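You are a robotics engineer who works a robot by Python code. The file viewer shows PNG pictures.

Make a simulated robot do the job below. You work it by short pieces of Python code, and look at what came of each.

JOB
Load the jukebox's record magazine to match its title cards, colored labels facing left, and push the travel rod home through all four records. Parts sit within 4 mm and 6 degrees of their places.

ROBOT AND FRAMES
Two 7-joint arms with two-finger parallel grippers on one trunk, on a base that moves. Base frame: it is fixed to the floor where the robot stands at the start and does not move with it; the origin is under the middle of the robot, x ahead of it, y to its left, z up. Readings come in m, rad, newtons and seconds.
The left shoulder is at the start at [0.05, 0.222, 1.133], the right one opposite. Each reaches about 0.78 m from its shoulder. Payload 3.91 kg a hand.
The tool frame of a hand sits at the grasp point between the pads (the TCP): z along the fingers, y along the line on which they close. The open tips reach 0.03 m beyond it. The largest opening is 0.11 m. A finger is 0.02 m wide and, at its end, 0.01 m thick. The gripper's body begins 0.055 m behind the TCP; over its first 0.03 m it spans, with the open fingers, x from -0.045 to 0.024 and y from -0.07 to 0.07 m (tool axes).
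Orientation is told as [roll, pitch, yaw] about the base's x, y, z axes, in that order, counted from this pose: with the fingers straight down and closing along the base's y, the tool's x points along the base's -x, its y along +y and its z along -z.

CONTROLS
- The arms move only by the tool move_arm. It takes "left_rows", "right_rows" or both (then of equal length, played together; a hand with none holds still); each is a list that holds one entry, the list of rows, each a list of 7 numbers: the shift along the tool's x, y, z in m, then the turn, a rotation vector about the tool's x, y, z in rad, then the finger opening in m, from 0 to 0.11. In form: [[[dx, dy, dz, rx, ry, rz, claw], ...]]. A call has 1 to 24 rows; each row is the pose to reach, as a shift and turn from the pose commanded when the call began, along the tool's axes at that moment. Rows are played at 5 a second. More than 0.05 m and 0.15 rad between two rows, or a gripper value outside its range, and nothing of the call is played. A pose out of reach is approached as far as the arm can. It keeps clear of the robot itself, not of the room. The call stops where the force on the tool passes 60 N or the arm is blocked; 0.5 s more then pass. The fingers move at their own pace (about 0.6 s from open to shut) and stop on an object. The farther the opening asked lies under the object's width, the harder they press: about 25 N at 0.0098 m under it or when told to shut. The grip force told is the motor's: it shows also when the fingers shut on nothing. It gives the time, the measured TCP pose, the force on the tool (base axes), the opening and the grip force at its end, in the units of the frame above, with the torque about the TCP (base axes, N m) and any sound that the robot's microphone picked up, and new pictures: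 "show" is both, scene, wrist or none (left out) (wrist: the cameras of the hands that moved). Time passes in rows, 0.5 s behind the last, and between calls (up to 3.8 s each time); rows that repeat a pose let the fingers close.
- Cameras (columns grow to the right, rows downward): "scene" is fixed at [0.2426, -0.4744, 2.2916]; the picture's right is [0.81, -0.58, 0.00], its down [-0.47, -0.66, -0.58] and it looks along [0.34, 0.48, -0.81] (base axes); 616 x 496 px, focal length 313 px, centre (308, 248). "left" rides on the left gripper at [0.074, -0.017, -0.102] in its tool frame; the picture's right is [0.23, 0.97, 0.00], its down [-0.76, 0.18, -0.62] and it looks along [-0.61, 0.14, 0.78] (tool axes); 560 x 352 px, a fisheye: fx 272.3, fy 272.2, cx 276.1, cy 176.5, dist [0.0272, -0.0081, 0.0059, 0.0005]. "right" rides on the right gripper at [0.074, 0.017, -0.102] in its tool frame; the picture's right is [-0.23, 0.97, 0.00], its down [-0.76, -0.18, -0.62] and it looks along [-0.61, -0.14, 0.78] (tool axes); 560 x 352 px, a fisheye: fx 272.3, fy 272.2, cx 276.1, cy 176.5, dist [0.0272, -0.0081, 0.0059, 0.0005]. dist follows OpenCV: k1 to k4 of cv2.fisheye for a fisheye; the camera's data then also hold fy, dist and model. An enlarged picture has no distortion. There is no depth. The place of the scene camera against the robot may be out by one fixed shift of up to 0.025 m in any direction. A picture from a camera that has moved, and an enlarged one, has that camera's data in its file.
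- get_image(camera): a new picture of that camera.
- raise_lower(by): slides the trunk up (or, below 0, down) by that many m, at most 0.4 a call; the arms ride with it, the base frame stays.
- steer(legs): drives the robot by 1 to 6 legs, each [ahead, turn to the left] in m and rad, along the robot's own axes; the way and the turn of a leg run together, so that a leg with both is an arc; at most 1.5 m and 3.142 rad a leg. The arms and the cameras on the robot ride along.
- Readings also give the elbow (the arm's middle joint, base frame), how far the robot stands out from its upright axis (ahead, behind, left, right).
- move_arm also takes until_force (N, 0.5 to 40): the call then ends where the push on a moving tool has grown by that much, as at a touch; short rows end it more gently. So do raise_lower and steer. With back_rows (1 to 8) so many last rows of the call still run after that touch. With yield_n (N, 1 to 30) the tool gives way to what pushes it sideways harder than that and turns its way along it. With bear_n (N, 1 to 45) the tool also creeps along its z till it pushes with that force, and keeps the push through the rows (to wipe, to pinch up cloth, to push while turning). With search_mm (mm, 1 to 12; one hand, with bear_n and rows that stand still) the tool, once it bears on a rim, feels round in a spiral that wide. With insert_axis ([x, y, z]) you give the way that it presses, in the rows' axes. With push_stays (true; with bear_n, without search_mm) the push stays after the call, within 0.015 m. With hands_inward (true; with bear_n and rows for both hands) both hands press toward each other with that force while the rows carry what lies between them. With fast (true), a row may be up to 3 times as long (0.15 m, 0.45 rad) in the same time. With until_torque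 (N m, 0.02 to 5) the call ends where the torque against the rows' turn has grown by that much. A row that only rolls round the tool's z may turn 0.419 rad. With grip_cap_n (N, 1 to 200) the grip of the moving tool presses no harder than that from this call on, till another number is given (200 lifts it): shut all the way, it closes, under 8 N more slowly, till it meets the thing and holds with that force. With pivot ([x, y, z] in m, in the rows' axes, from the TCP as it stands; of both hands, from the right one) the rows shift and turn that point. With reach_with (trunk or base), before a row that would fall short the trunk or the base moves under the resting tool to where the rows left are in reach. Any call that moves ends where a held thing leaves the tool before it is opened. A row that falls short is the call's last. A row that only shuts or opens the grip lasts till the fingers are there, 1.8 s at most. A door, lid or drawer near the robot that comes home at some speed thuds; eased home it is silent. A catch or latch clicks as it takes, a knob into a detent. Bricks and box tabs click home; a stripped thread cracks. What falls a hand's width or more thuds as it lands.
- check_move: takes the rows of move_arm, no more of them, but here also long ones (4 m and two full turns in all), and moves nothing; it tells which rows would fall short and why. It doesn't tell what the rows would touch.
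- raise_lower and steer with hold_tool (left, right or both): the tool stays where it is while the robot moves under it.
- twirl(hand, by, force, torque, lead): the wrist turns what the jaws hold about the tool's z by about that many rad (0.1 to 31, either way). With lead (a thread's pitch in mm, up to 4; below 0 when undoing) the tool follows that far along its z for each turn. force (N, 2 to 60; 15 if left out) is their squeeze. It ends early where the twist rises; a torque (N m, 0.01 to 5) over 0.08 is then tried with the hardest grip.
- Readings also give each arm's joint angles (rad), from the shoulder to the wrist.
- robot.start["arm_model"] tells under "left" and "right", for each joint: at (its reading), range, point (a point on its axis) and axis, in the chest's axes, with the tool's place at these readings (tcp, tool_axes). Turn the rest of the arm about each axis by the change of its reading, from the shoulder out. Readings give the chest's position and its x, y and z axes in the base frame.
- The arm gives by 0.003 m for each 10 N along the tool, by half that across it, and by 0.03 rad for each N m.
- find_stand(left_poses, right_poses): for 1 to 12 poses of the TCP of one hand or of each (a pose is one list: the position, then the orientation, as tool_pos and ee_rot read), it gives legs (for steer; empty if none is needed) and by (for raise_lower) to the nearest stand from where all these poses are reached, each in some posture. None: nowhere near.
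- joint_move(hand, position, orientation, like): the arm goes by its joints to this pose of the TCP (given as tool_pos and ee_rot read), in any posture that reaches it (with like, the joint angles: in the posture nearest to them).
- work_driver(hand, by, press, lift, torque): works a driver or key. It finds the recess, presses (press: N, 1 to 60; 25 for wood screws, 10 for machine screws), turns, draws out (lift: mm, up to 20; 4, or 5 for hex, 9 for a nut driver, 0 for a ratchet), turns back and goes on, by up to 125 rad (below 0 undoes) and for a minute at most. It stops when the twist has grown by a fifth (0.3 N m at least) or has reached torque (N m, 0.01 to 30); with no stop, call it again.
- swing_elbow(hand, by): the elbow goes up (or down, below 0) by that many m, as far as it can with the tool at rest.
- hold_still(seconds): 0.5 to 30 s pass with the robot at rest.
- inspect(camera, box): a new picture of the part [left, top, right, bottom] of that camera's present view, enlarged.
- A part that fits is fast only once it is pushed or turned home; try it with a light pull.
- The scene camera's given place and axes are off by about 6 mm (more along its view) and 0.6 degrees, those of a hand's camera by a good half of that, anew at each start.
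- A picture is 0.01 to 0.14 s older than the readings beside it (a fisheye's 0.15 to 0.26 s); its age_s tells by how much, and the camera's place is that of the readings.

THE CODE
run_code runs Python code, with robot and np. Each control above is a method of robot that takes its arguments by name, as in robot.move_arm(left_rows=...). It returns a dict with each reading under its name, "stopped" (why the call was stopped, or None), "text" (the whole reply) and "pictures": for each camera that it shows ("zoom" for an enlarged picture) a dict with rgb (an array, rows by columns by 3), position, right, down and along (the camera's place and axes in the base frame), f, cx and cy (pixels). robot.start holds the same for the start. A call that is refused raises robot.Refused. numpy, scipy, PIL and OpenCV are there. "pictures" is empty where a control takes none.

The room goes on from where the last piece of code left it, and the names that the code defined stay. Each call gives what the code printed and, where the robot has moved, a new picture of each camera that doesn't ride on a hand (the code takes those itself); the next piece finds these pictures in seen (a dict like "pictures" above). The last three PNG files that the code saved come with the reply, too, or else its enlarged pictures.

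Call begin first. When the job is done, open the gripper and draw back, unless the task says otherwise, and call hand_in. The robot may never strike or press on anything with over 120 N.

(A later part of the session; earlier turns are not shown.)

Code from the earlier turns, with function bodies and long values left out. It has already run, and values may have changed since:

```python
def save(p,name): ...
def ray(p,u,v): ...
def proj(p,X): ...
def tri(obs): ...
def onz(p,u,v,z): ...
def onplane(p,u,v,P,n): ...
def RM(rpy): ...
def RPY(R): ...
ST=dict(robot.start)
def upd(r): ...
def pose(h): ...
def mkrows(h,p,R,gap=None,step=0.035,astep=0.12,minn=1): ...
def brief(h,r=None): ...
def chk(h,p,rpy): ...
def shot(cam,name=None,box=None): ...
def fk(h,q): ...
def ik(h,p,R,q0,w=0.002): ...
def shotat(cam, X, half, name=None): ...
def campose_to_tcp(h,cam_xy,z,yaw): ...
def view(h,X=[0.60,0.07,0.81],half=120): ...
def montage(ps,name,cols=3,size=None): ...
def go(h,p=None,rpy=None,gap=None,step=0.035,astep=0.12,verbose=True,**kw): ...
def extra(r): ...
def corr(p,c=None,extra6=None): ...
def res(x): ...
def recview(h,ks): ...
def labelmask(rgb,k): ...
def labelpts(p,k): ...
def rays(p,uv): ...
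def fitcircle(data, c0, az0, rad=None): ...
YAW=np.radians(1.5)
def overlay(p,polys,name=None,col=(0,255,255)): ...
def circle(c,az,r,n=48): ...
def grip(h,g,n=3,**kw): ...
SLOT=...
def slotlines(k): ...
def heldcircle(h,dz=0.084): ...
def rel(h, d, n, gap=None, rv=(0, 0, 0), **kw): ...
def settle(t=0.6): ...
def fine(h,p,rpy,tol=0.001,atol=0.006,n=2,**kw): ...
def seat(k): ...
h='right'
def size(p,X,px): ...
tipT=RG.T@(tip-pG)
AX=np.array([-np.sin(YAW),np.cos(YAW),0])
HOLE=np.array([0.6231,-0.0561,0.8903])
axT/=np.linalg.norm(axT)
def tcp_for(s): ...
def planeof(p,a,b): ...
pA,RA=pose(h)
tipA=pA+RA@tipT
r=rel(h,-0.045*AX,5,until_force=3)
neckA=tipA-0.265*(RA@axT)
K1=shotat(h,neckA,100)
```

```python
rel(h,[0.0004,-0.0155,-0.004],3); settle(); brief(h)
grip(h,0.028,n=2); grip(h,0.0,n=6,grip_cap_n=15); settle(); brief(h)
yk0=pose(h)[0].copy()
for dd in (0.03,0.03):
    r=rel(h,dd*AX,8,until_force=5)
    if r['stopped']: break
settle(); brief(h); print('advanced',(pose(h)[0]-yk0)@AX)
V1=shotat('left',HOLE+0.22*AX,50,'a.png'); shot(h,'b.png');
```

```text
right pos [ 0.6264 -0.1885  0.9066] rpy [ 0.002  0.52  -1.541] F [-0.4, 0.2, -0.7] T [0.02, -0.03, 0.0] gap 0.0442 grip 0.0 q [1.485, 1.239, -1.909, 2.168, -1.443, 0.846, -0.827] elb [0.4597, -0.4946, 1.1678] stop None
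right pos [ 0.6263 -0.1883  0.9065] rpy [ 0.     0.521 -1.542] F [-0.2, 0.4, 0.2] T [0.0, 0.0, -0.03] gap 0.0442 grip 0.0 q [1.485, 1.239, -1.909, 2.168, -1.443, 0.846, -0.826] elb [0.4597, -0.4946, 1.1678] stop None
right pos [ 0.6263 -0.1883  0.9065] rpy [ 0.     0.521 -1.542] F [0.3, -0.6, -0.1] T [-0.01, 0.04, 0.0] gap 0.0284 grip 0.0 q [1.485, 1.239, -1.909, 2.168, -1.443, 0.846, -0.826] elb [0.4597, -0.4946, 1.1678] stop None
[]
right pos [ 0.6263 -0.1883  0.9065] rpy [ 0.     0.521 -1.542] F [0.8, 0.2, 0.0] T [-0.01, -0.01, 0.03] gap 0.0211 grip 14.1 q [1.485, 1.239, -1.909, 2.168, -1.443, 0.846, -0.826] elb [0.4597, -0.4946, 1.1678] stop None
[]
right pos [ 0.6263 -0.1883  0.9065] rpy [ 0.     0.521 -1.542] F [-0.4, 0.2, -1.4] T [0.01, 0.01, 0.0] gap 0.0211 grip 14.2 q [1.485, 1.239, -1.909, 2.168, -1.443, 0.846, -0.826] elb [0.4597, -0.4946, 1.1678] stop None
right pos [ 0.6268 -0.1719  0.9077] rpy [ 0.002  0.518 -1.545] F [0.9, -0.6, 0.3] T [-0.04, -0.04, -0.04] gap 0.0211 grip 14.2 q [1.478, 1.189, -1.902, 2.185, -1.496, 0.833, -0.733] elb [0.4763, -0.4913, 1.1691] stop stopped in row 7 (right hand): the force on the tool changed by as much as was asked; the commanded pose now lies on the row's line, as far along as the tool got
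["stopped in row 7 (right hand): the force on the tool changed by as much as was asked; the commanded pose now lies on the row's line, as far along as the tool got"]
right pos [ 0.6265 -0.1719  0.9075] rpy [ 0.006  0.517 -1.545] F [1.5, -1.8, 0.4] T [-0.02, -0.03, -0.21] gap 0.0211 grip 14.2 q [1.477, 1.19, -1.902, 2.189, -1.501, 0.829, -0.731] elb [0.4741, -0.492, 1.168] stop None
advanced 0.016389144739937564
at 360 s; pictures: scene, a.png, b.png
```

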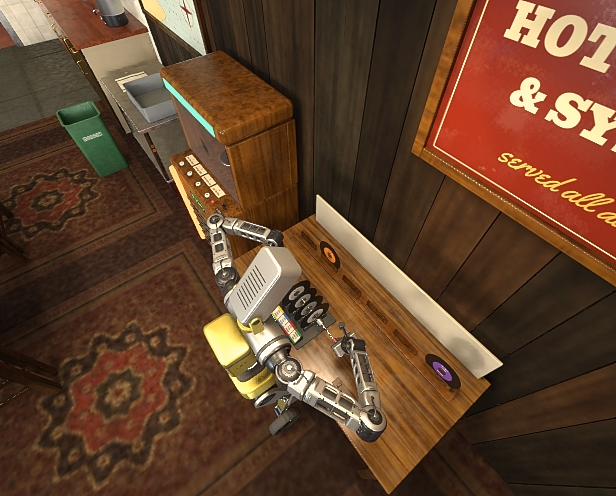

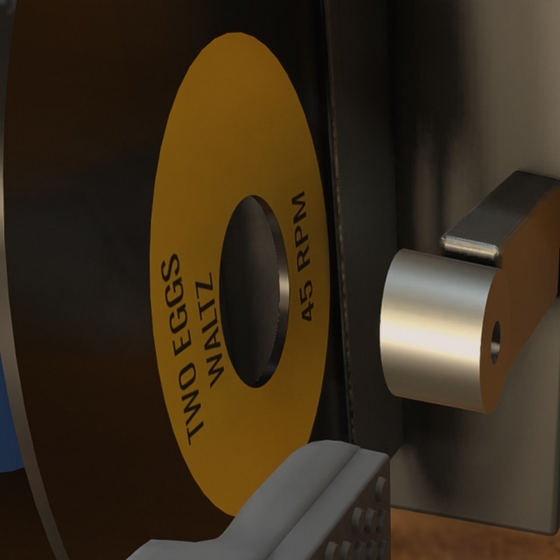

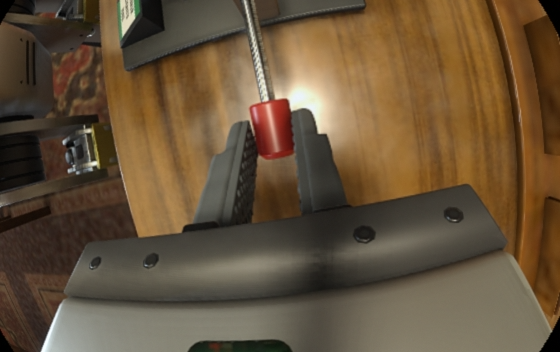

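```python
def relieve():
    settle(0.8)
    F=np.array(ST[h+'_ft_force']);Tq=np.array(ST[h+'_wrist_torque'])
    L=max(0.05,(HOLE-pose(h)[0])@AX+0.013)
    return F,Tq,np.array([np.clip(-Tq[2]/L*0.0004,-0.001,0.001),0,np.clip(Tq[0]/L*0.0004,-0.001,0.001)])
for i in range(4):
    F,Tq,c=relieve(); print('F',F,'T',Tq,'corr',c)
    adv=(pose(h)[0]-yk0)@AX
    if adv>0.056: break
    rel(h,c,1)
    r=rel(h,0.012*AX,4,until_force=7)
settle(); brief(h); print('advanced',(pose(h)[0]-yk0)@AX)
V1=shotat('left',HOLE+0.22*AX,50,'a.png');
```

```text
F [ 2.6 -1.1  1.7] T [ 0.01 -0.09 -0.18] corr [0.0006 0.     0.    ]
right pos [ 0.6266 -0.1719  0.9073] rpy [ 0.005  0.523 -1.541] F [0.3, -0.9, 2.4] T [0.03, -0.02, -0.16] gap 0.0211 grip 14.5 q [1.475, 1.19, -1.902, 2.185, -1.496, 0.829, -0.74] elb [0.4737, -0.4909, 1.1677] stop None
right pos [ 0.6271 -0.1715  0.9074] rpy [ 0.004  0.512 -1.539] F [-0.5, -1.3, 1.4] T [-0.07, -0.03, -0.03] gap 0.0211 grip 14.4 q [1.475, 1.183, -1.899, 2.183, -1.499, 0.838, -0.733] elb [0.4782, -0.489, 1.1701] stop stopped in row 3 (right hand): the force on the tool changed by as much as was asked; the commanded pose now lies on the row's line, as far along as the tool got
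["stopped in row 3 (right hand): the force on the tool changed by as much as was asked; the commanded pose now lies on the row's line, as far along as the tool got"]
F [-0.9 -1.6  0.8] T [-0.13  0.05  0.06] corr [-0.0002  0.     -0.0004]
right pos [ 0.6258 -0.1706  0.9072] rpy [ 0.003  0.524 -1.539] F [0.2, -1.8, 1.9] T [-0.06, -0.03, -0.01] gap 0.0211 grip 14.8 q [1.471, 1.187, -1.897, 2.18, -1.487, 0.833, -0.749] elb [0.4777, -0.4911, 1.167] stop None
right pos [ 0.6263 -0.1682  0.9069] rpy [ 0.003  0.525 -1.542] F [-0.5, 0.9, 2.0] T [0.04, -0.01, 0.02] gap 0.0211 grip 14.5 q [1.466, 1.185, -1.892, 2.182, -1.492, 0.831, -0.74] elb [0.4762, -0.4905, 1.1642] stop stopped in row 3 (right hand): the force on the tool changed by as much as was asked; the commanded pose now lies on the row's line, as far along as the tool got
["stopped in row 3 (right hand): the force on the tool changed by as much as was asked; the commanded pose now lies on the row's line, as far along as the tool got"]
F [1.  2.8 2.3] T [ 0.04 -0.03 -0.03] corr [0.0001 0.     0.0001]
right pos [ 0.626  -0.1683  0.9066] rpy [ 0.002  0.527 -1.542] F [0.8, 1.8, 2.1] T [0.07, -0.01, -0.06] gap 0.021 grip 14.3 q [1.464, 1.189, -1.892, 2.183, -1.494, 0.827, -0.74] elb [0.4755, -0.4892, 1.1665] stop None
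right pos [ 0.6262 -0.1681  0.9075] rpy [ 0.004  0.52  -1.542] F [-0.4, 0.0, 0.9] T [0.01, -0.02, -0.02] gap 0.0211 grip 14.3 q [1.466, 1.182, -1.888, 2.185, -1.504, 0.834, -0.723] elb [0.4796, -0.4888, 1.1649] stop stopped in row 3 (right hand): the force on the tool changed by as much as was asked; the commanded pose now lies on the row's line, as far along as the tool got
["stopped in row 3 (right hand): the force on the tool changed by as much as was asked; the commanded pose now lies on the row's line, as far along as the tool got"]
F [-0.5  1.4  0.7] T [ 0.02 -0.04 -0.01] corr [0.     0.     0.0001]
right pos [ 0.6261 -0.1681  0.9076] rpy [ 0.003  0.519 -1.545] F [-0.2, 0.4, 0.6] T [0.01, 0.01, 0.0] gap 0.021 grip 14.2 q [1.466, 1.182, -1.89, 2.185, -1.504, 0.834, -0.723] elb [0.4796, -0.4888, 1.1649] stop None
right pos [ 0.6257 -0.1668  0.9073] rpy [ 0.003  0.519 -1.545] F [-0.5, 0.9, 0.8] T [0.02, 0.01, -0.02] gap 0.0211 grip 14.1 q [1.463, 1.176, -1.885, 2.187, -1.508, 0.834, -0.716] elb [0.4749, -0.4912, 1.1694] stop stopped in row 3 (right hand): the force on the tool changed by as much as was asked; the commanded pose now lies on the row's line, as far along as the tool got
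["stopped in row 3 (right hand): the force on the tool changed by as much as was asked; the commanded pose now lies on the row's line, as far along as the tool got"]
right pos [ 0.6257 -0.1668  0.9073] rpy [ 0.003  0.519 -1.545] F [-0.6, 2.2, 0.2] T [0.02, -0.03, -0.03] gap 0.021 grip 14.1 q [1.463, 1.176, -1.885, 2.187, -1.508, 0.834, -0.716] elb [0.4749, -0.4912, 1.1694] stop None
advanced 0.021508338655959195
at 370 s; pictures: scene, a.png
```

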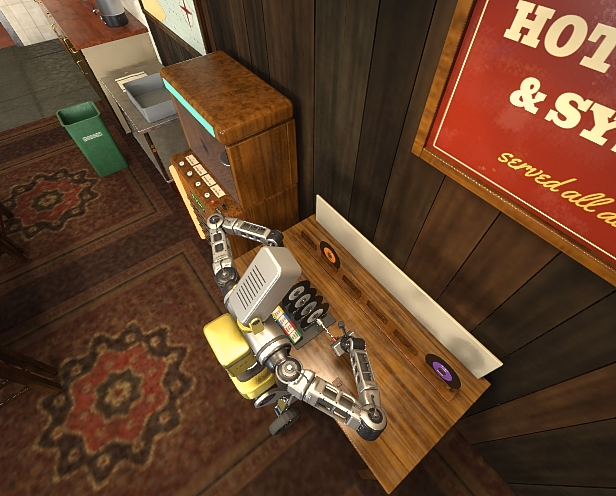

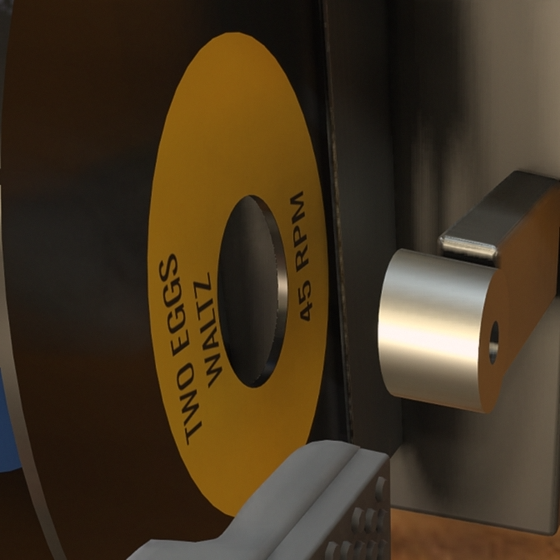

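```python
go('left',[0.60,0.14,1.05],[0,0,0.0]); settle()
V1=shotat('left',HOLE+0.17*AX,60)
K1=shotat(h,HOLE-0.02*AX,70)
montage([V1,K1],'a.png',cols=2); shot('scene','c.png',[285,280,350,345]); brief(h)
```

```text
left pos [0.5996 0.1383 1.0498] rpy [ 0.007  0.001 -0.001] F [0.6, -0.2, -0.1] T [0.03, 0.01, 0.04] gap 0.11 grip 0.0 q [1.702, 0.806, -1.477, 2.316, -1.375, 1.653, -1.621] elb [0.5664, 0.4234, 1.2138] stop None
right pos [ 0.6257 -0.167   0.9073] rpy [ 0.003  0.519 -1.545] F [-0.7, 2.7, 1.0] T [0.01, -0.02, 0.02] gap 0.021 grip 14.8 q [1.468, 1.18, -1.883, 2.19, -1.503, 0.84, -0.716] elb [0.4767, -0.4901, 1.1634] stop None
at 372 s; pictures: scene, a.png, c.png
```

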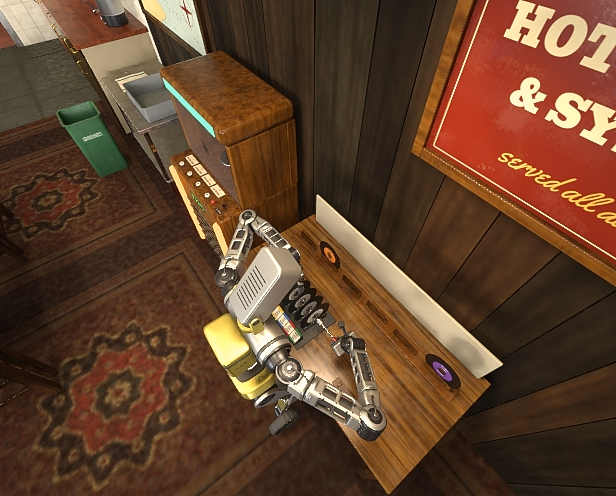

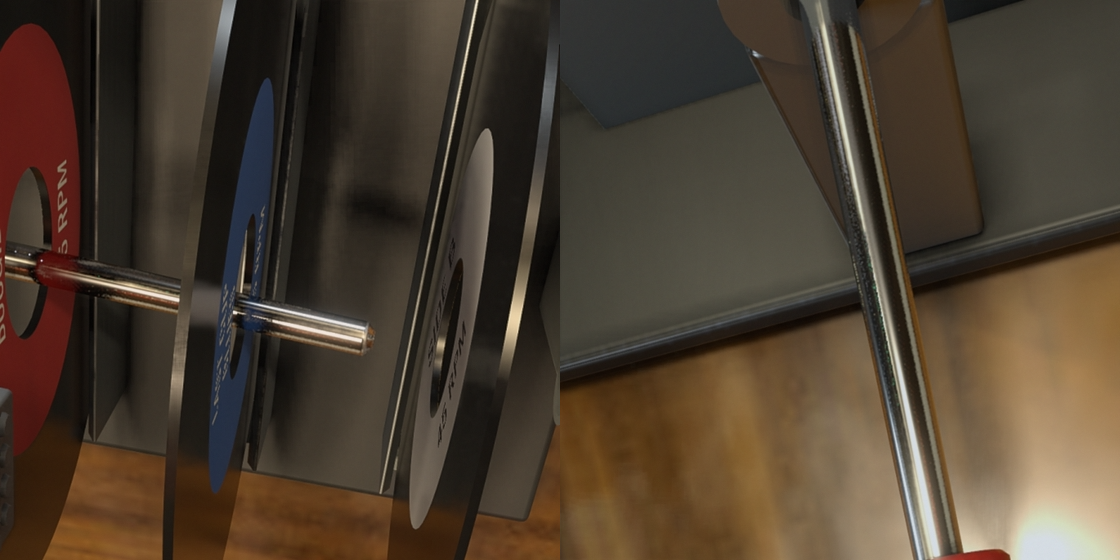

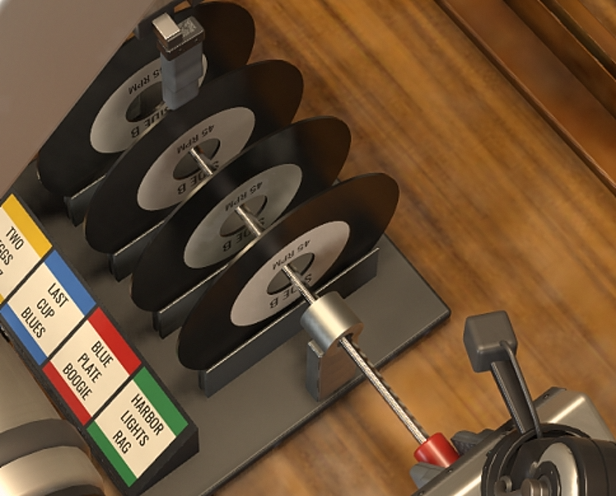

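```python
r=rel(h,[0,0,0.002],3,rv=(-0.016,0,0)); settle(1.0); brief(h)
r=rel(h,0.012*AX,6,until_force=7); settle(1.0); brief(h)
print('advanced',(pose(h)[0]-yk0)@AX)
```

```text
right pos [ 0.6276 -0.1695  0.9085] rpy [ 0.005  0.509 -1.54 ] F [-0.1, -0.1, -0.6] T [0.01, -0.01, 0.01] gap 0.0211 grip 14.4 q [1.473, 1.176, -1.881, 2.192, -1.511, 0.852, -0.705] elb [0.4775, -0.4888, 1.168] stop None
right pos [ 0.6277 -0.1695  0.9086] rpy [ 0.005  0.509 -1.54 ] F [0.1, -0.6, -1.0] T [0.01, -0.01, 0.04] gap 0.021 grip 14.7 q [1.473, 1.176, -1.881, 2.192, -1.511, 0.852, -0.705] elb [0.4775, -0.4888, 1.168] stop None
right pos [ 0.6264 -0.1553  0.9072] rpy [ 0.005  0.505 -1.541] F [0.6, -0.1, -0.7] T [-0.02, -0.01, -0.06] gap 0.0211 grip 14.0 q [1.47, 1.141, -1.878, 2.201, -1.543, 0.845, -0.646] elb [0.4874, -0.486, 1.1614] stop None
right pos [ 0.6263 -0.1553  0.9072] rpy [ 0.005  0.509 -1.541] F [0.5, -0.6, 0.4] T [0.01, -0.04, -0.08] gap 0.021 grip 14.7 q [1.47, 1.141, -1.878, 2.201, -1.543, 0.843, -0.644] elb [0.4874, -0.486, 1.1614] stop None
advanced 0.03298869172419339
at 376 s; pictures: scene
```

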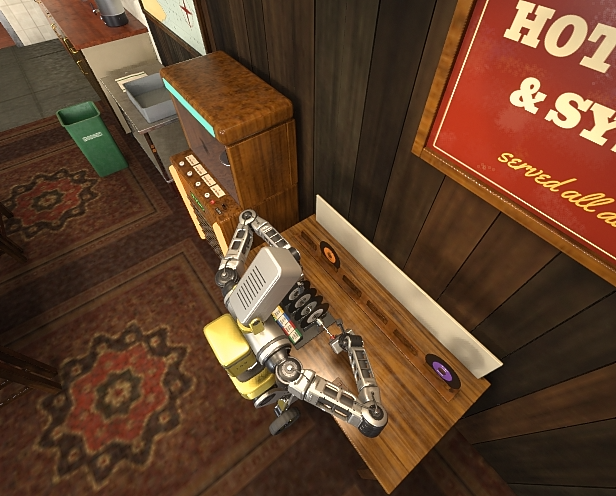

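```python
def step_in(ds,lim=7):
    settle(1.0); F=np.array(ST[h+'_ft_force'])
    c=np.array([np.clip(F[0]*0.0004,-0.0008,0.0008),0,np.clip((F[2]+0.8)*0.0006,-0.001,0.001)])
    r=rel(h,ds*AX+c,max(2,int(ds/0.002)),until_force=lim); print('  F before',F,'adv',round((pose(h)[0]-yk0)@AX,4)); return r
for i in range(3):
    r=step_in(0.012)
    if r['stopped']: break
settle(); brief(h)
V1=shotat('left',HOLE+0.22*AX,60,'a.png');
```

```text
right pos [ 0.6258 -0.1434  0.9089] rpy [ 0.006  0.506 -1.542] F [0.1, -0.4, 0.5] T [-0.01, -0.01, 0.0] gap 0.021 grip 14.1 q [1.466, 1.101, -1.873, 2.204, -1.571, 0.84, -0.59] elb [0.4971, -0.4774, 1.1617] stop None
  F before [ 0.7 -0.6  0.3] adv 0.0449
right pos [ 0.6274 -0.1313  0.9099] rpy [ 0.004  0.506 -1.541] F [0.0, -0.9, 0.0] T [-0.03, -0.03, -0.01] gap 0.0211 grip 14.6 q [1.463, 1.059, -1.866, 2.208, -1.6, 0.838, -0.531] elb [0.509, -0.4707, 1.1575] stop None
  F before [ 0.5 -0.6  0.4] adv 0.057
right pos [ 0.6263 -0.1206  0.9103] rpy [ 0.007  0.506 -1.536] F [-0.7, -0.3, -0.1] T [-0.03, -0.03, 0.03] gap 0.0211 grip 14.2 q [1.459, 1.023, -1.861, 2.206, -1.621, 0.836, -0.485] elb [0.519, -0.4668, 1.16] stop None
  F before [1.2 0.2 0.4] adv 0.0677
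right pos [ 0.6262 -0.1205  0.9103] rpy [ 0.005  0.506 -1.538] F [-0.1, 0.1, -0.4] T [-0.07, 0.0, 0.01] gap 0.021 grip 14.4 q [1.459, 1.023, -1.861, 2.208, -1.621, 0.836, -0.485] elb [0.519, -0.4668, 1.16] stop None
at 385 s; pictures: scene, a.png
```

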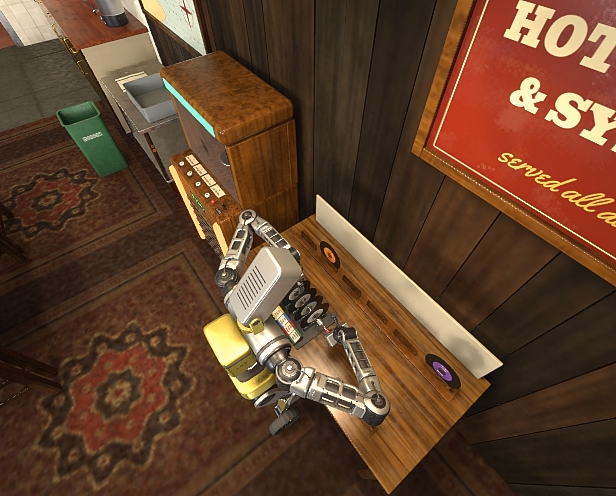

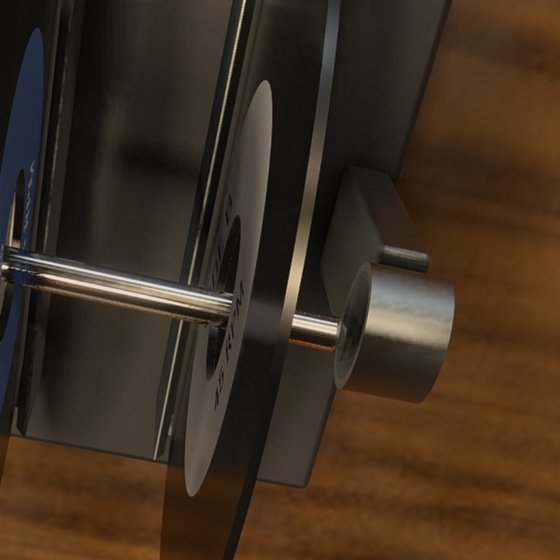

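```python
for i in range(3):
    r=step_in(0.010)
    if r['stopped']: break
settle(); brief(h)
V1=shotat('left',HOLE+0.24*AX,45); K1=shotat(h,HOLE-0.01*AX,70); montage([V1,K1],'a.png',cols=2)
```

```text
right pos [ 0.6254 -0.1108  0.9104] rpy [ 0.001  0.503 -1.54 ] F [-1.2, -3.1, 3.6] T [-0.1, 0.03, 0.02] gap 0.0211 grip 14.2 q [1.457, 0.988, -1.855, 2.206, -1.641, 0.838, -0.44] elb [0.5243, -0.4596, 1.1545] stop None
  F before [-0.4 -0.2 -1.4] adv 0.0775
right pos [ 0.6251 -0.0984  0.9128] rpy [ 0.007  0.508 -1.54 ] F [1.2, -0.4, 2.7] T [-0.05, -0.04, -0.03] gap 0.0211 grip 15.0 q [1.499, 0.951, -1.887, 2.217, -1.653, 0.819, -0.384] elb [0.5361, -0.4521, 1.1575] stop None
  F before [-2.1 -2.3  3.8] adv 0.0899
right pos [ 0.6249 -0.0881  0.9132] rpy [ 0.004  0.505 -1.54 ] F [0.1, -1.1, 0.5] T [-0.05, 0.04, -0.03] gap 0.021 grip 14.4 q [1.496, 0.911, -1.88, 2.21, -1.669, 0.822, -0.342] elb [0.545, -0.4477, 1.1596] stop None
  F before [ 1.5 -0.2  3. ] adv 0.1002
right pos [ 0.6249 -0.0881  0.9132] rpy [ 0.004  0.505 -1.538] F [-0.6, -0.3, 0.5] T [-0.09, 0.04, 0.01] gap 0.021 grip 14.0 q [1.496, 0.911, -1.88, 2.21, -1.669, 0.822, -0.344] elb [0.545, -0.4477, 1.1596] stop None
at 393 s; pictures: scene, a.png
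```

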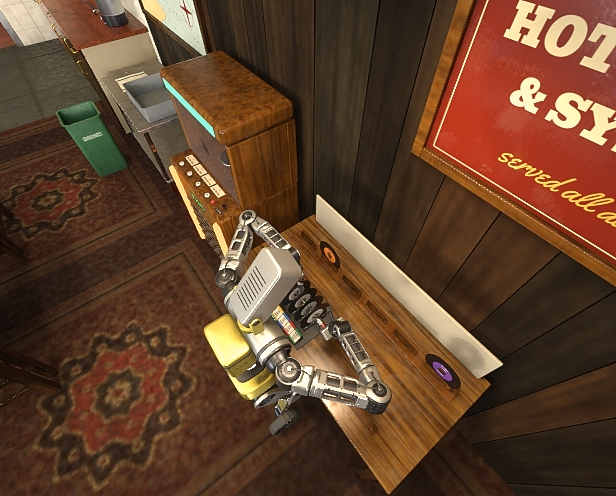

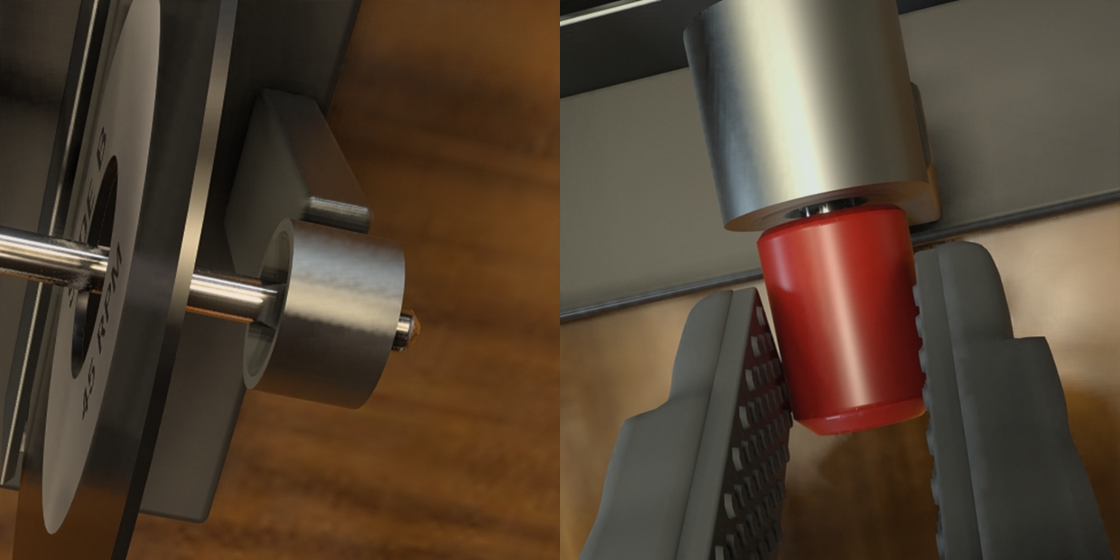

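```python
r=rel(h,0.009*AX,12,until_force=7); settle(); brief(h); print('adv',(pose(h)[0]-yk0)@AX)
V1=shotat('left',HOLE+0.24*AX,45); K1=shotat(h,HOLE-0.01*AX,70); montage([V1,K1],'a.png',cols=2)
```

```text
right pos [ 0.6244 -0.0881  0.9124] rpy [ 0.006  0.505 -1.538] F [0.0, -1.1, 0.2] T [-0.09, -0.01, 0.01] gap 0.0211 grip 14.1 q [1.494, 0.906, -1.876, 2.208, -1.672, 0.822, -0.337] elb [0.5453, -0.4453, 1.1574] stop stopped in row 9 (right hand): the force on the tool changed by as much as was asked; the commanded pose now lies on the row's line, as far along as the tool got
["stopped in row 9 (right hand): the force on the tool changed by as much as was asked; the commanded pose now lies on the row's line, as far along as the tool got"]
right pos [ 0.6244 -0.0881  0.9124] rpy [ 0.006  0.505 -1.538] F [-0.2, -0.5, 0.0] T [-0.07, 0.01, 0.02] gap 0.021 grip 14.2 q [1.494, 0.906, -1.876, 2.208, -1.672, 0.822, -0.337] elb [0.5493, -0.4479, 1.1575] stop None
adv 0.10021540016433579
at 395 s; pictures: scene, a.png
```

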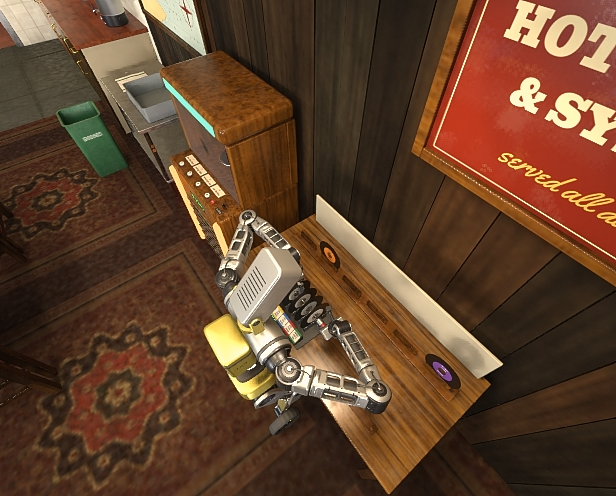

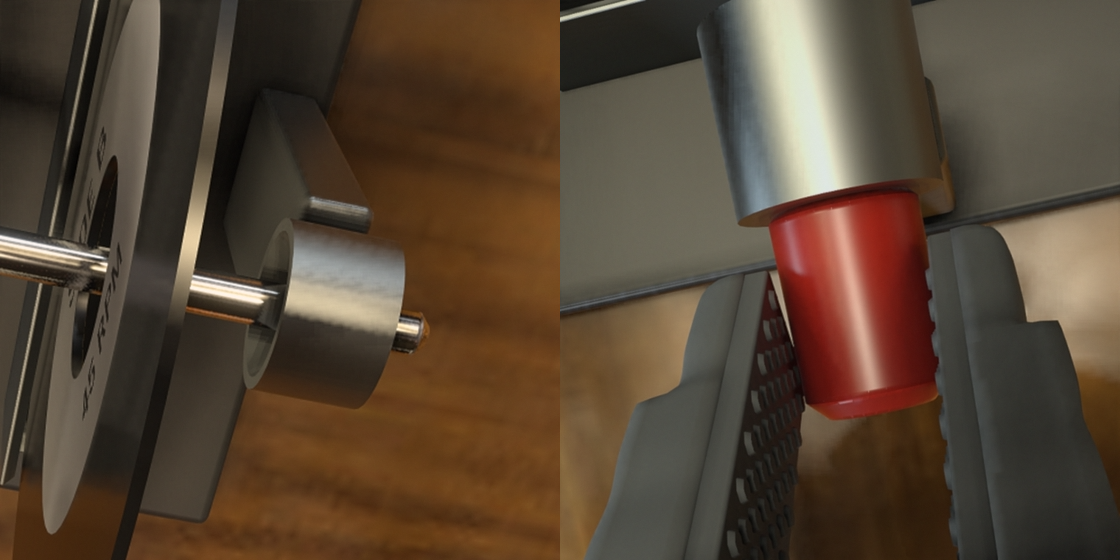

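```python
r=rel(h,0.007*AX,10,until_force=8); settle()
Va=shotat('left',HOLE+0.24*AX,45)
grip(h,0.03,n=2); grip(h,0.05,n=2)
r=rel(h,-0.02*AX+[0,0,0.02],3,until_force=4)
r=rel(h,-0.03*AX+[0,0,0.06],4,until_force=4)
go(h,[0.66,-0.075,1.06],[0,0,-np.pi+0.02],gap=0.11); settle()
Vb=shotat('left',HOLE+0.24*AX,45); K2=shotat(h,HOLE,35); montage([Va,Vb,K2],'a.png',cols=3)
go(h,[0.68,-0.28,1.10],[0,0,-np.pi/2],gap=0.11)
go('left',[0.60,0.27,1.07],[0,0,0.0]); settle()
F1=shotat('left',[0.60,0.08,0.88],130); overlay(F1,seat('yellow')+seat('blue')+seat('red')+seat('green'),'b.png'); save(F1,'c.png')
```

```text
right pos [ 0.6245 -0.088   0.9126] rpy [ 0.004  0.499 -1.542] F [0.0, -0.8, 0.3] T [-0.1, 0.01, 0.01] gap 0.021 grip 14.6 q [1.494, 0.901, -1.874, 2.208, -1.672, 0.829, -0.332] elb [0.5485, -0.4441, 1.158] stop stopped in row 6 (right hand): the force on the tool changed by as much as was asked; the commanded pose now lies on the row's line, as far along as the tool got
["stopped in row 6 (right hand): the force on the tool changed by as much as was asked; the commanded pose now lies on the row's line, as far along as the tool got"]
right pos [ 0.6248 -0.0861  0.9137] rpy [-0.002  0.506 -1.544] F [-0.7, -0.1, 0.3] T [-0.01, 0.01, 0.0] gap 0.0301 grip 0.0 q [1.491, 0.901, -1.873, 2.199, -1.658, 0.824, -0.346] elb [0.5468, -0.4414, 1.1573] stop None
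[]
right pos [ 0.6247 -0.0862  0.9136] rpy [-0.003  0.506 -1.544] F [-0.7, 0.3, -0.1] T [-0.01, -0.01, 0.01] gap 0.0503 grip 0.0 q [1.491, 0.901, -1.873, 2.199, -1.658, 0.824, -0.346] elb [0.5468, -0.4414, 1.1573] stop None
[]
right pos [ 0.626  -0.1049  0.9331] rpy [-0.001  0.509 -1.542] F [0.3, -0.9, 0.5] T [-0.06, -0.01, -0.01] gap 0.0503 grip 0.0 q [1.532, 0.986, -1.845, 2.236, -1.576, 0.871, -0.419] elb [0.5279, -0.4599, 1.1698] stop None
right pos [ 0.6247 -0.1364  0.9915] rpy [-0.001  0.508 -1.542] F [0.8, 0.1, 0.3] T [0.03, 0.0, 0.0] gap 0.0503 grip 0.1 q [1.644, 1.126, -1.737, 2.279, -1.361, 1.025, -0.529] elb [0.4935, -0.4838, 1.1873] stop None
right pos [ 0.6602 -0.0758  1.062 ] rpy [-0.002  0.004 -3.124] F [0.0, -0.1, -0.5] T [0.0, 0.02, 0.02] gap 0.1099 grip 0.1 q [1.97, 0.531, -1.766, 1.997, -1.255, 1.443, 1.395] elb [0.5934, -0.3535, 1.2827] stop None
right pos [ 0.6803 -0.2794  1.1008] rpy [-0.002  0.004 -1.564] F [0.5, -0.5, -1.1] T [0.01, -0.01, 0.0] gap 0.1099 grip 0.1 q [1.932, 1.133, -1.627, 1.981, -1.316, 1.756, -0.707] elb [0.483, -0.4831, 1.2324] stop None
left pos [0.5993 0.2708 1.07  ] rpy [ 0.001  0.004 -0.004] F [0.2, 0.5, -0.3] T [-0.01, 0.0, 0.03] gap 0.11 grip 0.1 q [1.695, 1.311, -1.375, 2.332, -1.326, 1.777, -2.094] elb [0.4431, 0.5033, 1.2011] stop None
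at 413 s; pictures: scene, a.png, b.png, c.png
```

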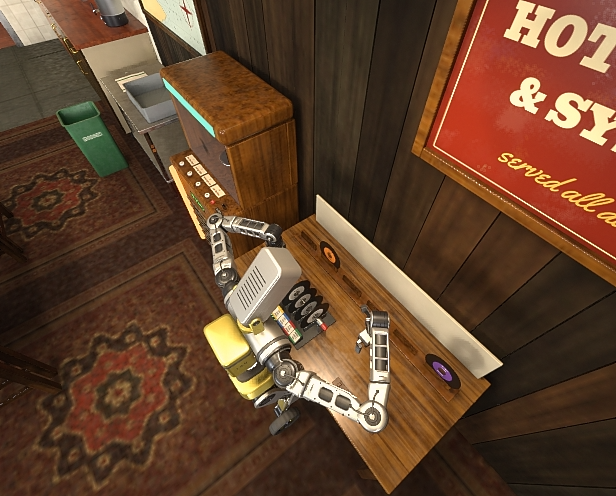

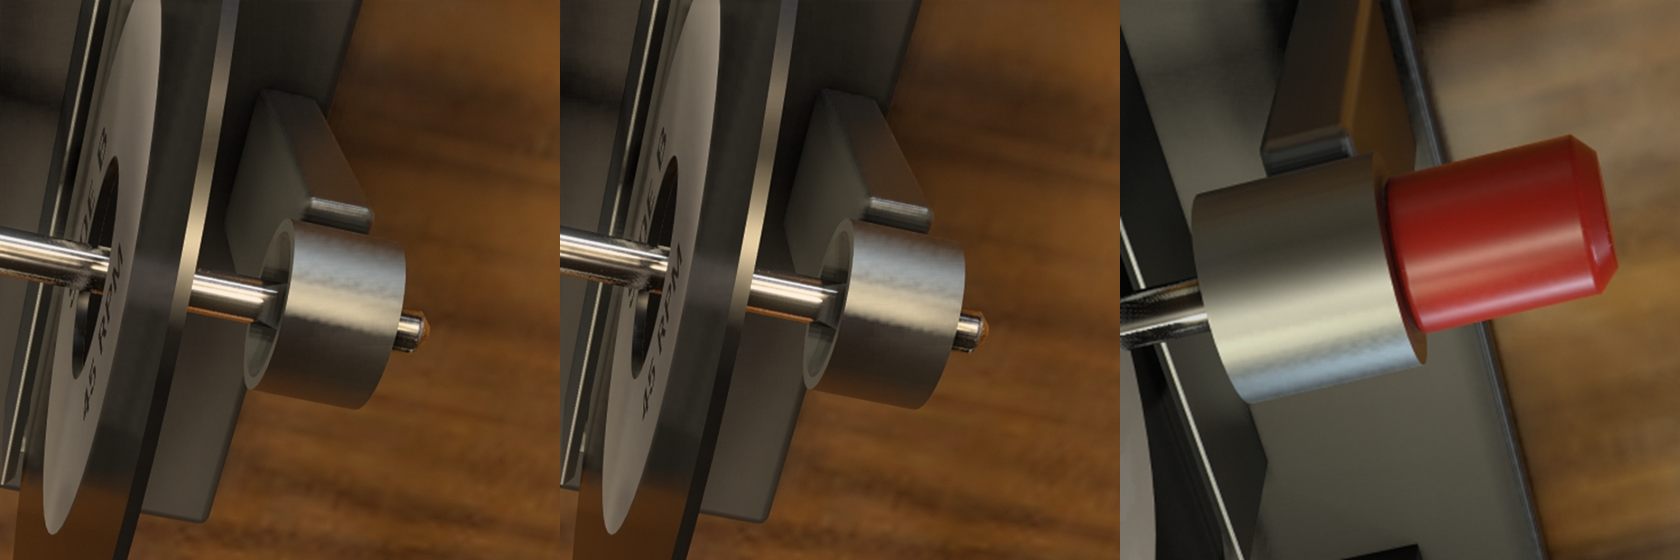

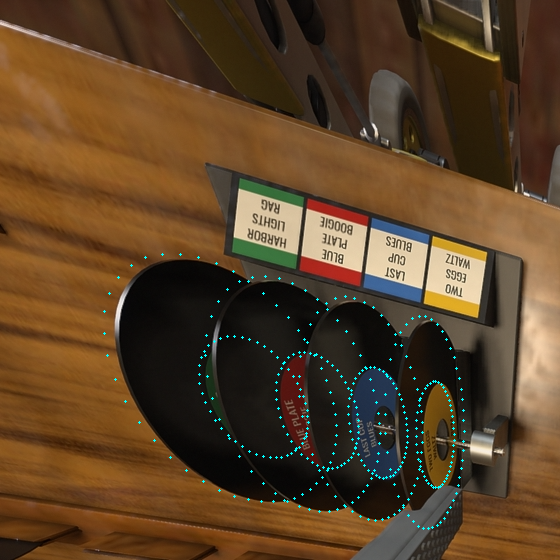

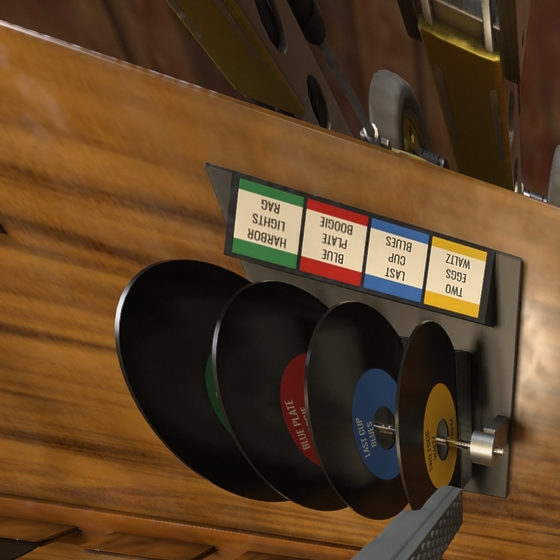

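```python
E={}
ims=[]
for kk in ('yellow','blue','red','green'):
    c=SLOT[kk]
    go('left',[0.60,c[1]+0.017,1.06],[0,0,YAW],verbose=False); settle(0.8)
    z=shotat('left',np.r_[c[:2],0.92]+[-0.01,0,0],75); E[kk]=z
    ims.append(overlay(z,[circle(np.r_[c[:2],0.893],YAW+np.pi/2,0.0865,72)]+slotlines(kk)))
montage(ims,'a.png',cols=2)
print([(kk,E[kk]['f'],corr(E[kk])['position']) for kk in E])
```

```text
[('yellow', 826.7, array([0.5331, 0.1456, 1.16  ])), ('blue', 836.5, array([0.5294, 0.0977, 1.1598])), ('red', 831.8, array([0.5298, 0.0502, 1.1606])), ('green', 833.0, array([ 0.5314, -0.0018,  1.1609]))]
at 419 s; pictures: scene, a.png
```

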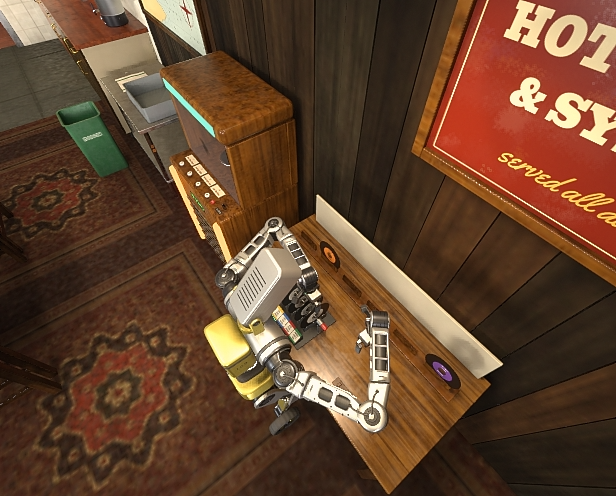

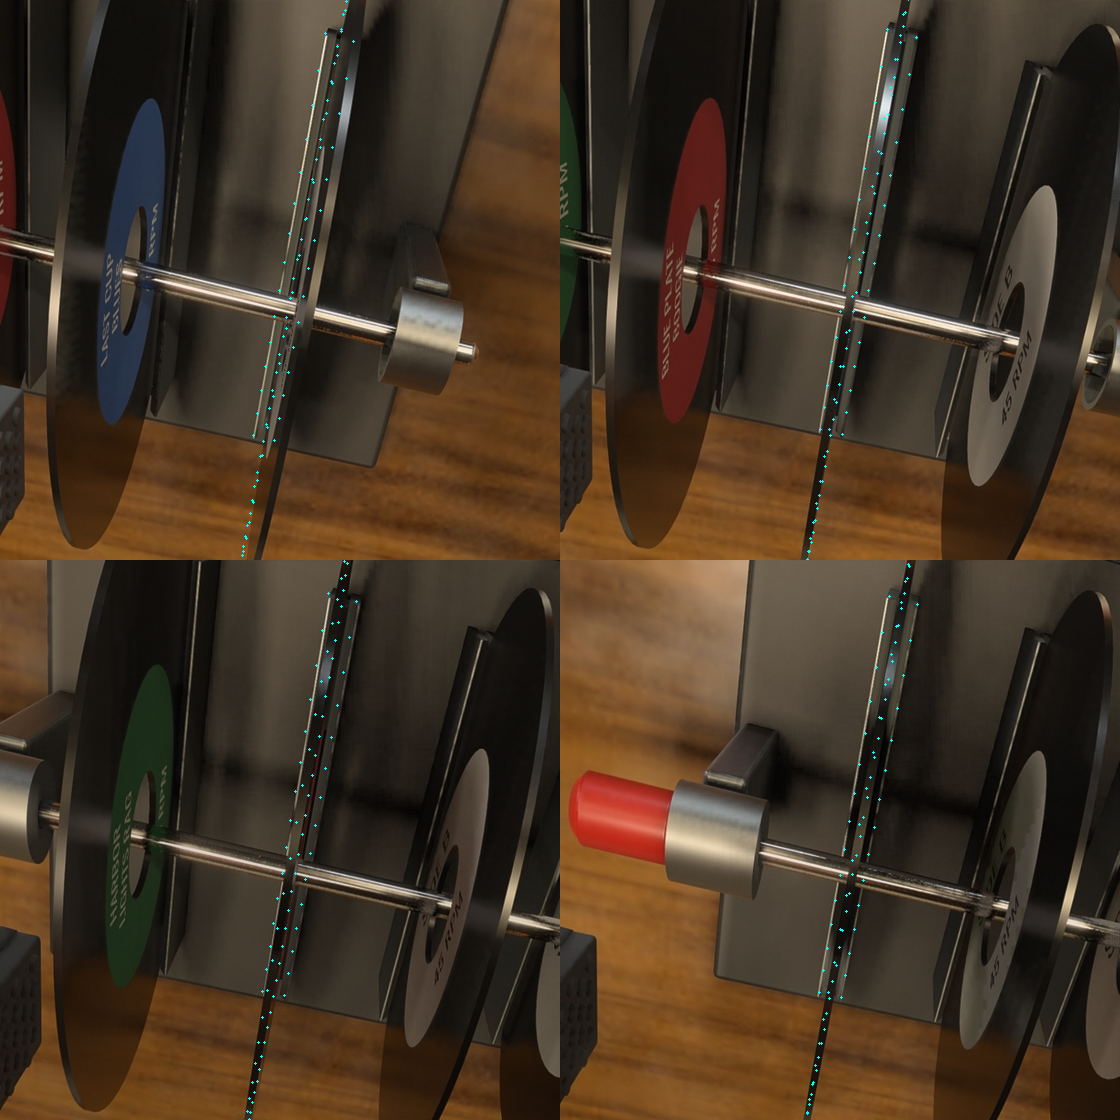

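```python
h='left'; rq=[0,0,YAW]; c=SLOT['yellow']
t0=np.array([c[0],c[1]-0.0009,1.04])
go(h,t0,rq,gap=0.026); fine(h,t0,rq)
t1=t0.copy(); t1[2]=0.982
go(h,t1,rq,step=0.012,until_force=3); fine(h,t1,rq,tol=0.0008)
grip(h,0.012,n=2); grip(h,0.0,n=6,grip_cap_n=12); settle(1.0); brief(h)
```

```text
left pos [0.6187 0.1474 1.0397] rpy [-0.004 -0.003  0.023] F [0.1, 0.1, 0.3] T [0.01, -0.01, 0.01] gap 0.0612 grip 0.1 q [1.691, 0.84, -1.494, 2.269, -1.405, 1.641, -1.679] elb [0.5582, 0.4282, 1.206] stop None
left pos [0.6189 0.1471 1.0395] rpy [0.    0.    0.022] F [-0.2, -0.4, -0.4] T [0.0, 0.04, 0.01] gap 0.0377 grip 0.1 q [1.691, 0.834, -1.496, 2.264, -1.403, 1.644, -1.681] elb [0.5621, 0.4273, 1.206] stop None
left pos [0.6189 0.1489 0.9811] rpy [ 0.005 -0.001  0.028] F [-0.4, -0.2, 0.4] T [-0.04, 0.0, -0.01] gap 0.0258 grip 0.1 q [1.562, 0.843, -1.587, 2.285, -1.593, 1.56, -1.672] elb [0.5614, 0.4296, 1.174] stop None
left pos [0.6193 0.1467 0.9838] rpy [-0.003  0.003  0.028] F [-0.9, -0.1, 0.1] T [-0.03, 0.02, 0.02] gap 0.0258 grip 0.1 q [1.564, 0.838, -1.58, 2.278, -1.58, 1.559, -1.672] elb [0.5613, 0.4317, 1.1747] stop None
left pos [0.6192 0.1467 0.9838] rpy [-0.003  0.003  0.028] F [-0.6, -0.1, -0.1] T [0.0, 0.01, 0.0] gap 0.0118 grip 0.1 q [1.564, 0.838, -1.58, 2.278, -1.581, 1.559, -1.672] elb [0.5628, 0.4324, 1.178] stop None
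[]
left pos [0.6189 0.1458 0.984 ] rpy [-0.003 -0.005  0.026] F [-0.1, 0.4, -0.3] T [0.11, -0.01, 0.0] gap 0.0015 grip 13.1 q [1.564, 0.841, -1.58, 2.285, -1.587, 1.56, -1.669] elb [0.5619, 0.4317, 1.1766] stop None
[]
left pos [0.6189 0.1459 0.984 ] rpy [-0.003 -0.005  0.026] F [-1.5, 1.6, 0.5] T [0.07, 0.01, 0.0] gap 0.0015 grip 12.8 q [1.564, 0.841, -1.58, 2.285, -1.587, 1.56, -1.669] elb [0.5619, 0.4317, 1.1766] stop None
at 431 s; pictures: scene
```

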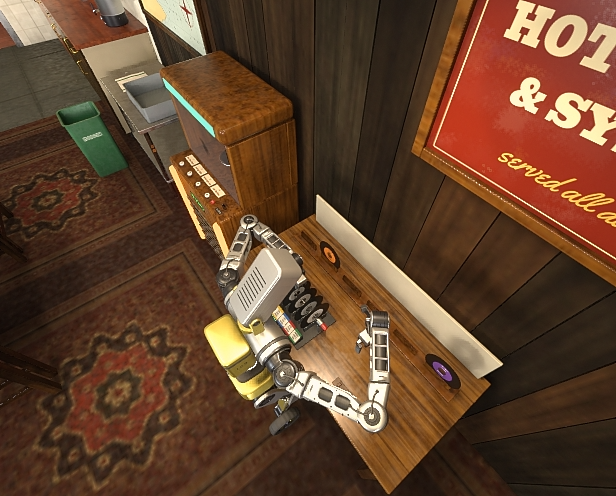

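```python
rel(h,[0,0.0015,0],2); settle(1.0); brief(h)
grip(h,0.008,n=4); grip(h,0.02,n=4); settle(1.0); brief(h)
rel(h,[0,0,0.075],6,until_force=3)
go('left',[0.60,c[1]+0.017,1.06],[0,0,YAW],gap=0.11,verbose=False); settle(3.0)
z=shotat('left',np.r_[c[:2],0.92]+[-0.01,0,0],75)
overlay(z,[circle(np.r_[c[:2],0.893],YAW+np.pi/2,0.0865,72)]+slotlines('yellow'),'a.png'); brief(h)
```

```text
left pos [0.619  0.1474 0.9841] rpy [-0.005 -0.003  0.026] F [-0.5, 0.7, 0.7] T [0.01, 0.04, -0.02] gap 0.0012 grip 13.1 q [1.564, 0.846, -1.58, 2.283, -1.583, 1.559, -1.676] elb [0.5636, 0.4322, 1.1764] stop None
left pos [0.6189 0.1474 0.9842] rpy [-0.005 -0.005  0.026] F [-0.3, 0.6, 1.2] T [0.0, -0.02, 0.0] gap 0.0012 grip 12.8 q [1.573, 0.846, -1.599, 2.286, -1.592, 1.545, -1.674] elb [0.5594, 0.4297, 1.1778] stop None
left pos [0.6189 0.1474 0.9842] rpy [-0.005 -0.005  0.026] F [0.2, -0.4, -1.1] T [-0.01, 0.01, -0.01] gap 0.0099 grip 0.1 q [1.571, 0.846, -1.599, 2.286, -1.592, 1.545, -1.674] elb [0.5594, 0.4297, 1.1778] stop None
[]
left pos [0.6189 0.1474 0.9842] rpy [-0.005 -0.005  0.026] F [0.1, -0.3, 0.2] T [0.02, 0.0, -0.03] gap 0.0199 grip 0.1 q [1.571, 0.846, -1.599, 2.286, -1.592, 1.545, -1.674] elb [0.5594, 0.4297, 1.1778] stop None
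[]
left pos [0.6189 0.1474 0.9842] rpy [-0.005 -0.005  0.026] F [-0.5, -0.1, 0.0] T [-0.01, -0.02, -0.01] gap 0.0199 grip 0.1 q [1.571, 0.846, -1.599, 2.286, -1.592, 1.545, -1.674] elb [0.5594, 0.4297, 1.1778] stop None
left pos [0.6181 0.15   1.0583] rpy [-0.005 -0.005  0.026] F [-0.4, 1.0, -0.4] T [-0.01, 0.02, 0.02] gap 0.0199 grip 0.1 q [1.714, 0.841, -1.454, 2.258, -1.358, 1.676, -1.679] elb [0.56, 0.4325, 1.2127] stop None
left pos [0.6001 0.1651 1.0615] rpy [-0.002  0.001  0.03 ] F [0.1, 0.7, 0.9] T [-0.01, -0.03, -0.02] gap 0.11 grip 0.0 q [1.719, 0.913, -1.435, 2.328, -1.328, 1.689, -1.676] elb [0.542, 0.445, 1.2115] stop None
at 444 s; pictures: scene, a.png
```

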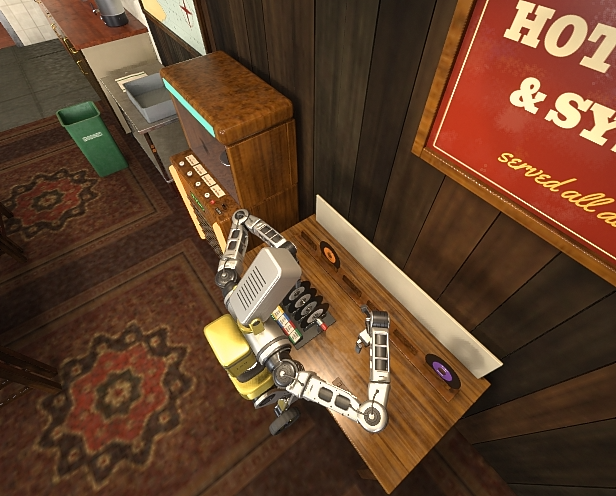

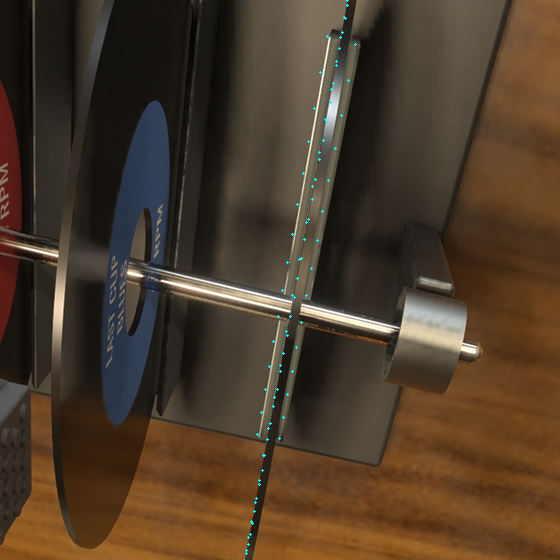

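```python
go('left',[0.62,0.28,1.11],[0,0,0.6],gap=0.11)
r=upd(robot.steer(legs=[[-0.22,0]])); print(r['stopped'],extra(r),r['robot x, y, heading'])
settle(2.0); brief('left'); brief('right')
shot('scene','a.png',[262,268,345,355]); shot('scene','b.png',[285,205,485,445]); shotat('left',[0.60,0.08,0.87],75,'c.png');
```

```text
left pos [0.6203 0.2794 1.1095] rpy [0.006 0.004 0.598] F [0.2, -0.9, -0.3] T [-0.02, 0.0, 0.0] gap 0.11 grip 0.0 q [1.848, 1.251, -1.41, 2.185, -1.239, 1.866, -1.553] elb [0.4563, 0.5001, 1.2111] stop None
None [] [0.0872, -0.0007, -0.006]
left pos [0.4074 0.2782 1.1084] rpy [0.006 0.004 0.592] F [0.1, 0.2, -0.1] T [0.02, 0.01, 0.0] gap 0.11 grip 0.0 q [1.848, 1.25, -1.41, 2.187, -1.241, 1.866, -1.553] elb [0.2432, 0.4978, 1.2126] stop None
right pos [ 0.4663 -0.2808  1.1006] rpy [ 0.001 -0.002 -1.571] F [-0.2, 0.2, 0.3] T [0.01, -0.02, 0.03] gap 0.1099 grip 0.0 q [1.976, 1.126, -1.663, 1.977, -1.302, 1.752, -0.705] elb [0.2658, -0.4837, 1.2356] stop None
at 449 s; pictures: scene, a.png, b.png, c.png
```

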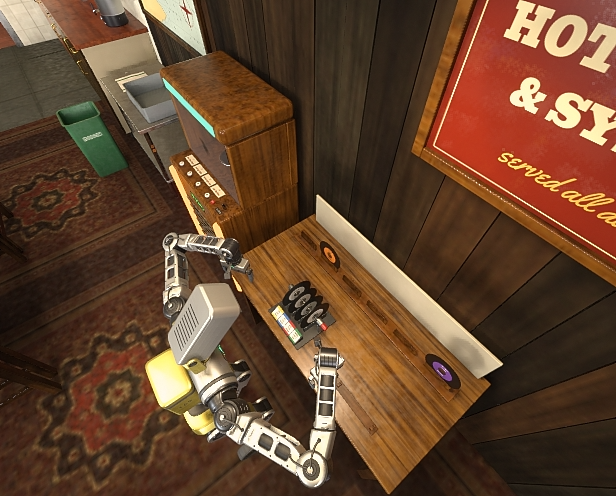

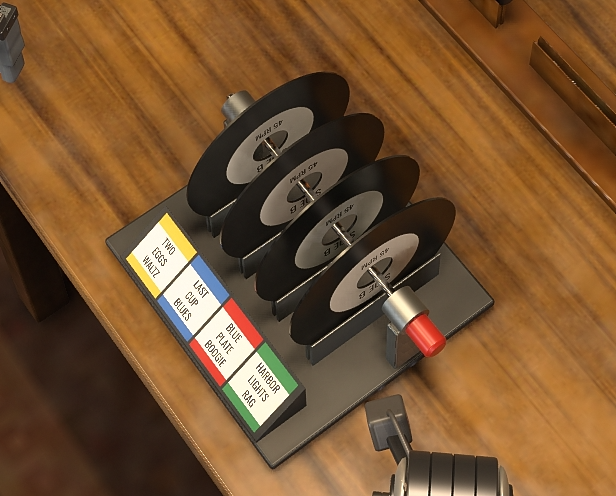

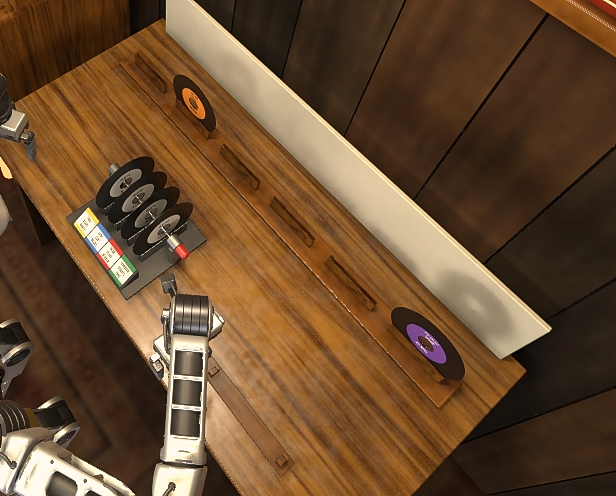

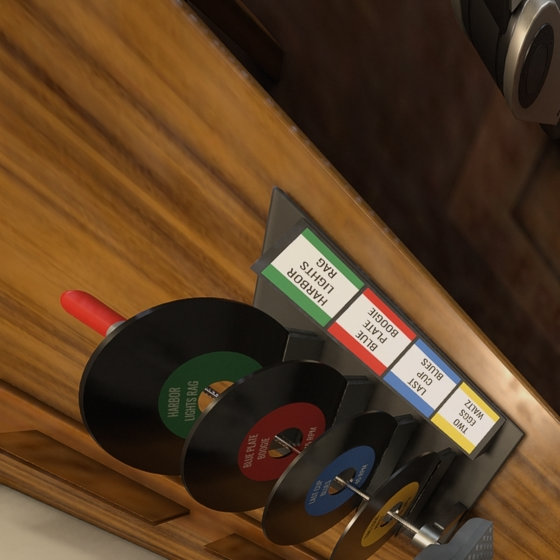

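Request:
hand_in()

```text
Handed in.
```

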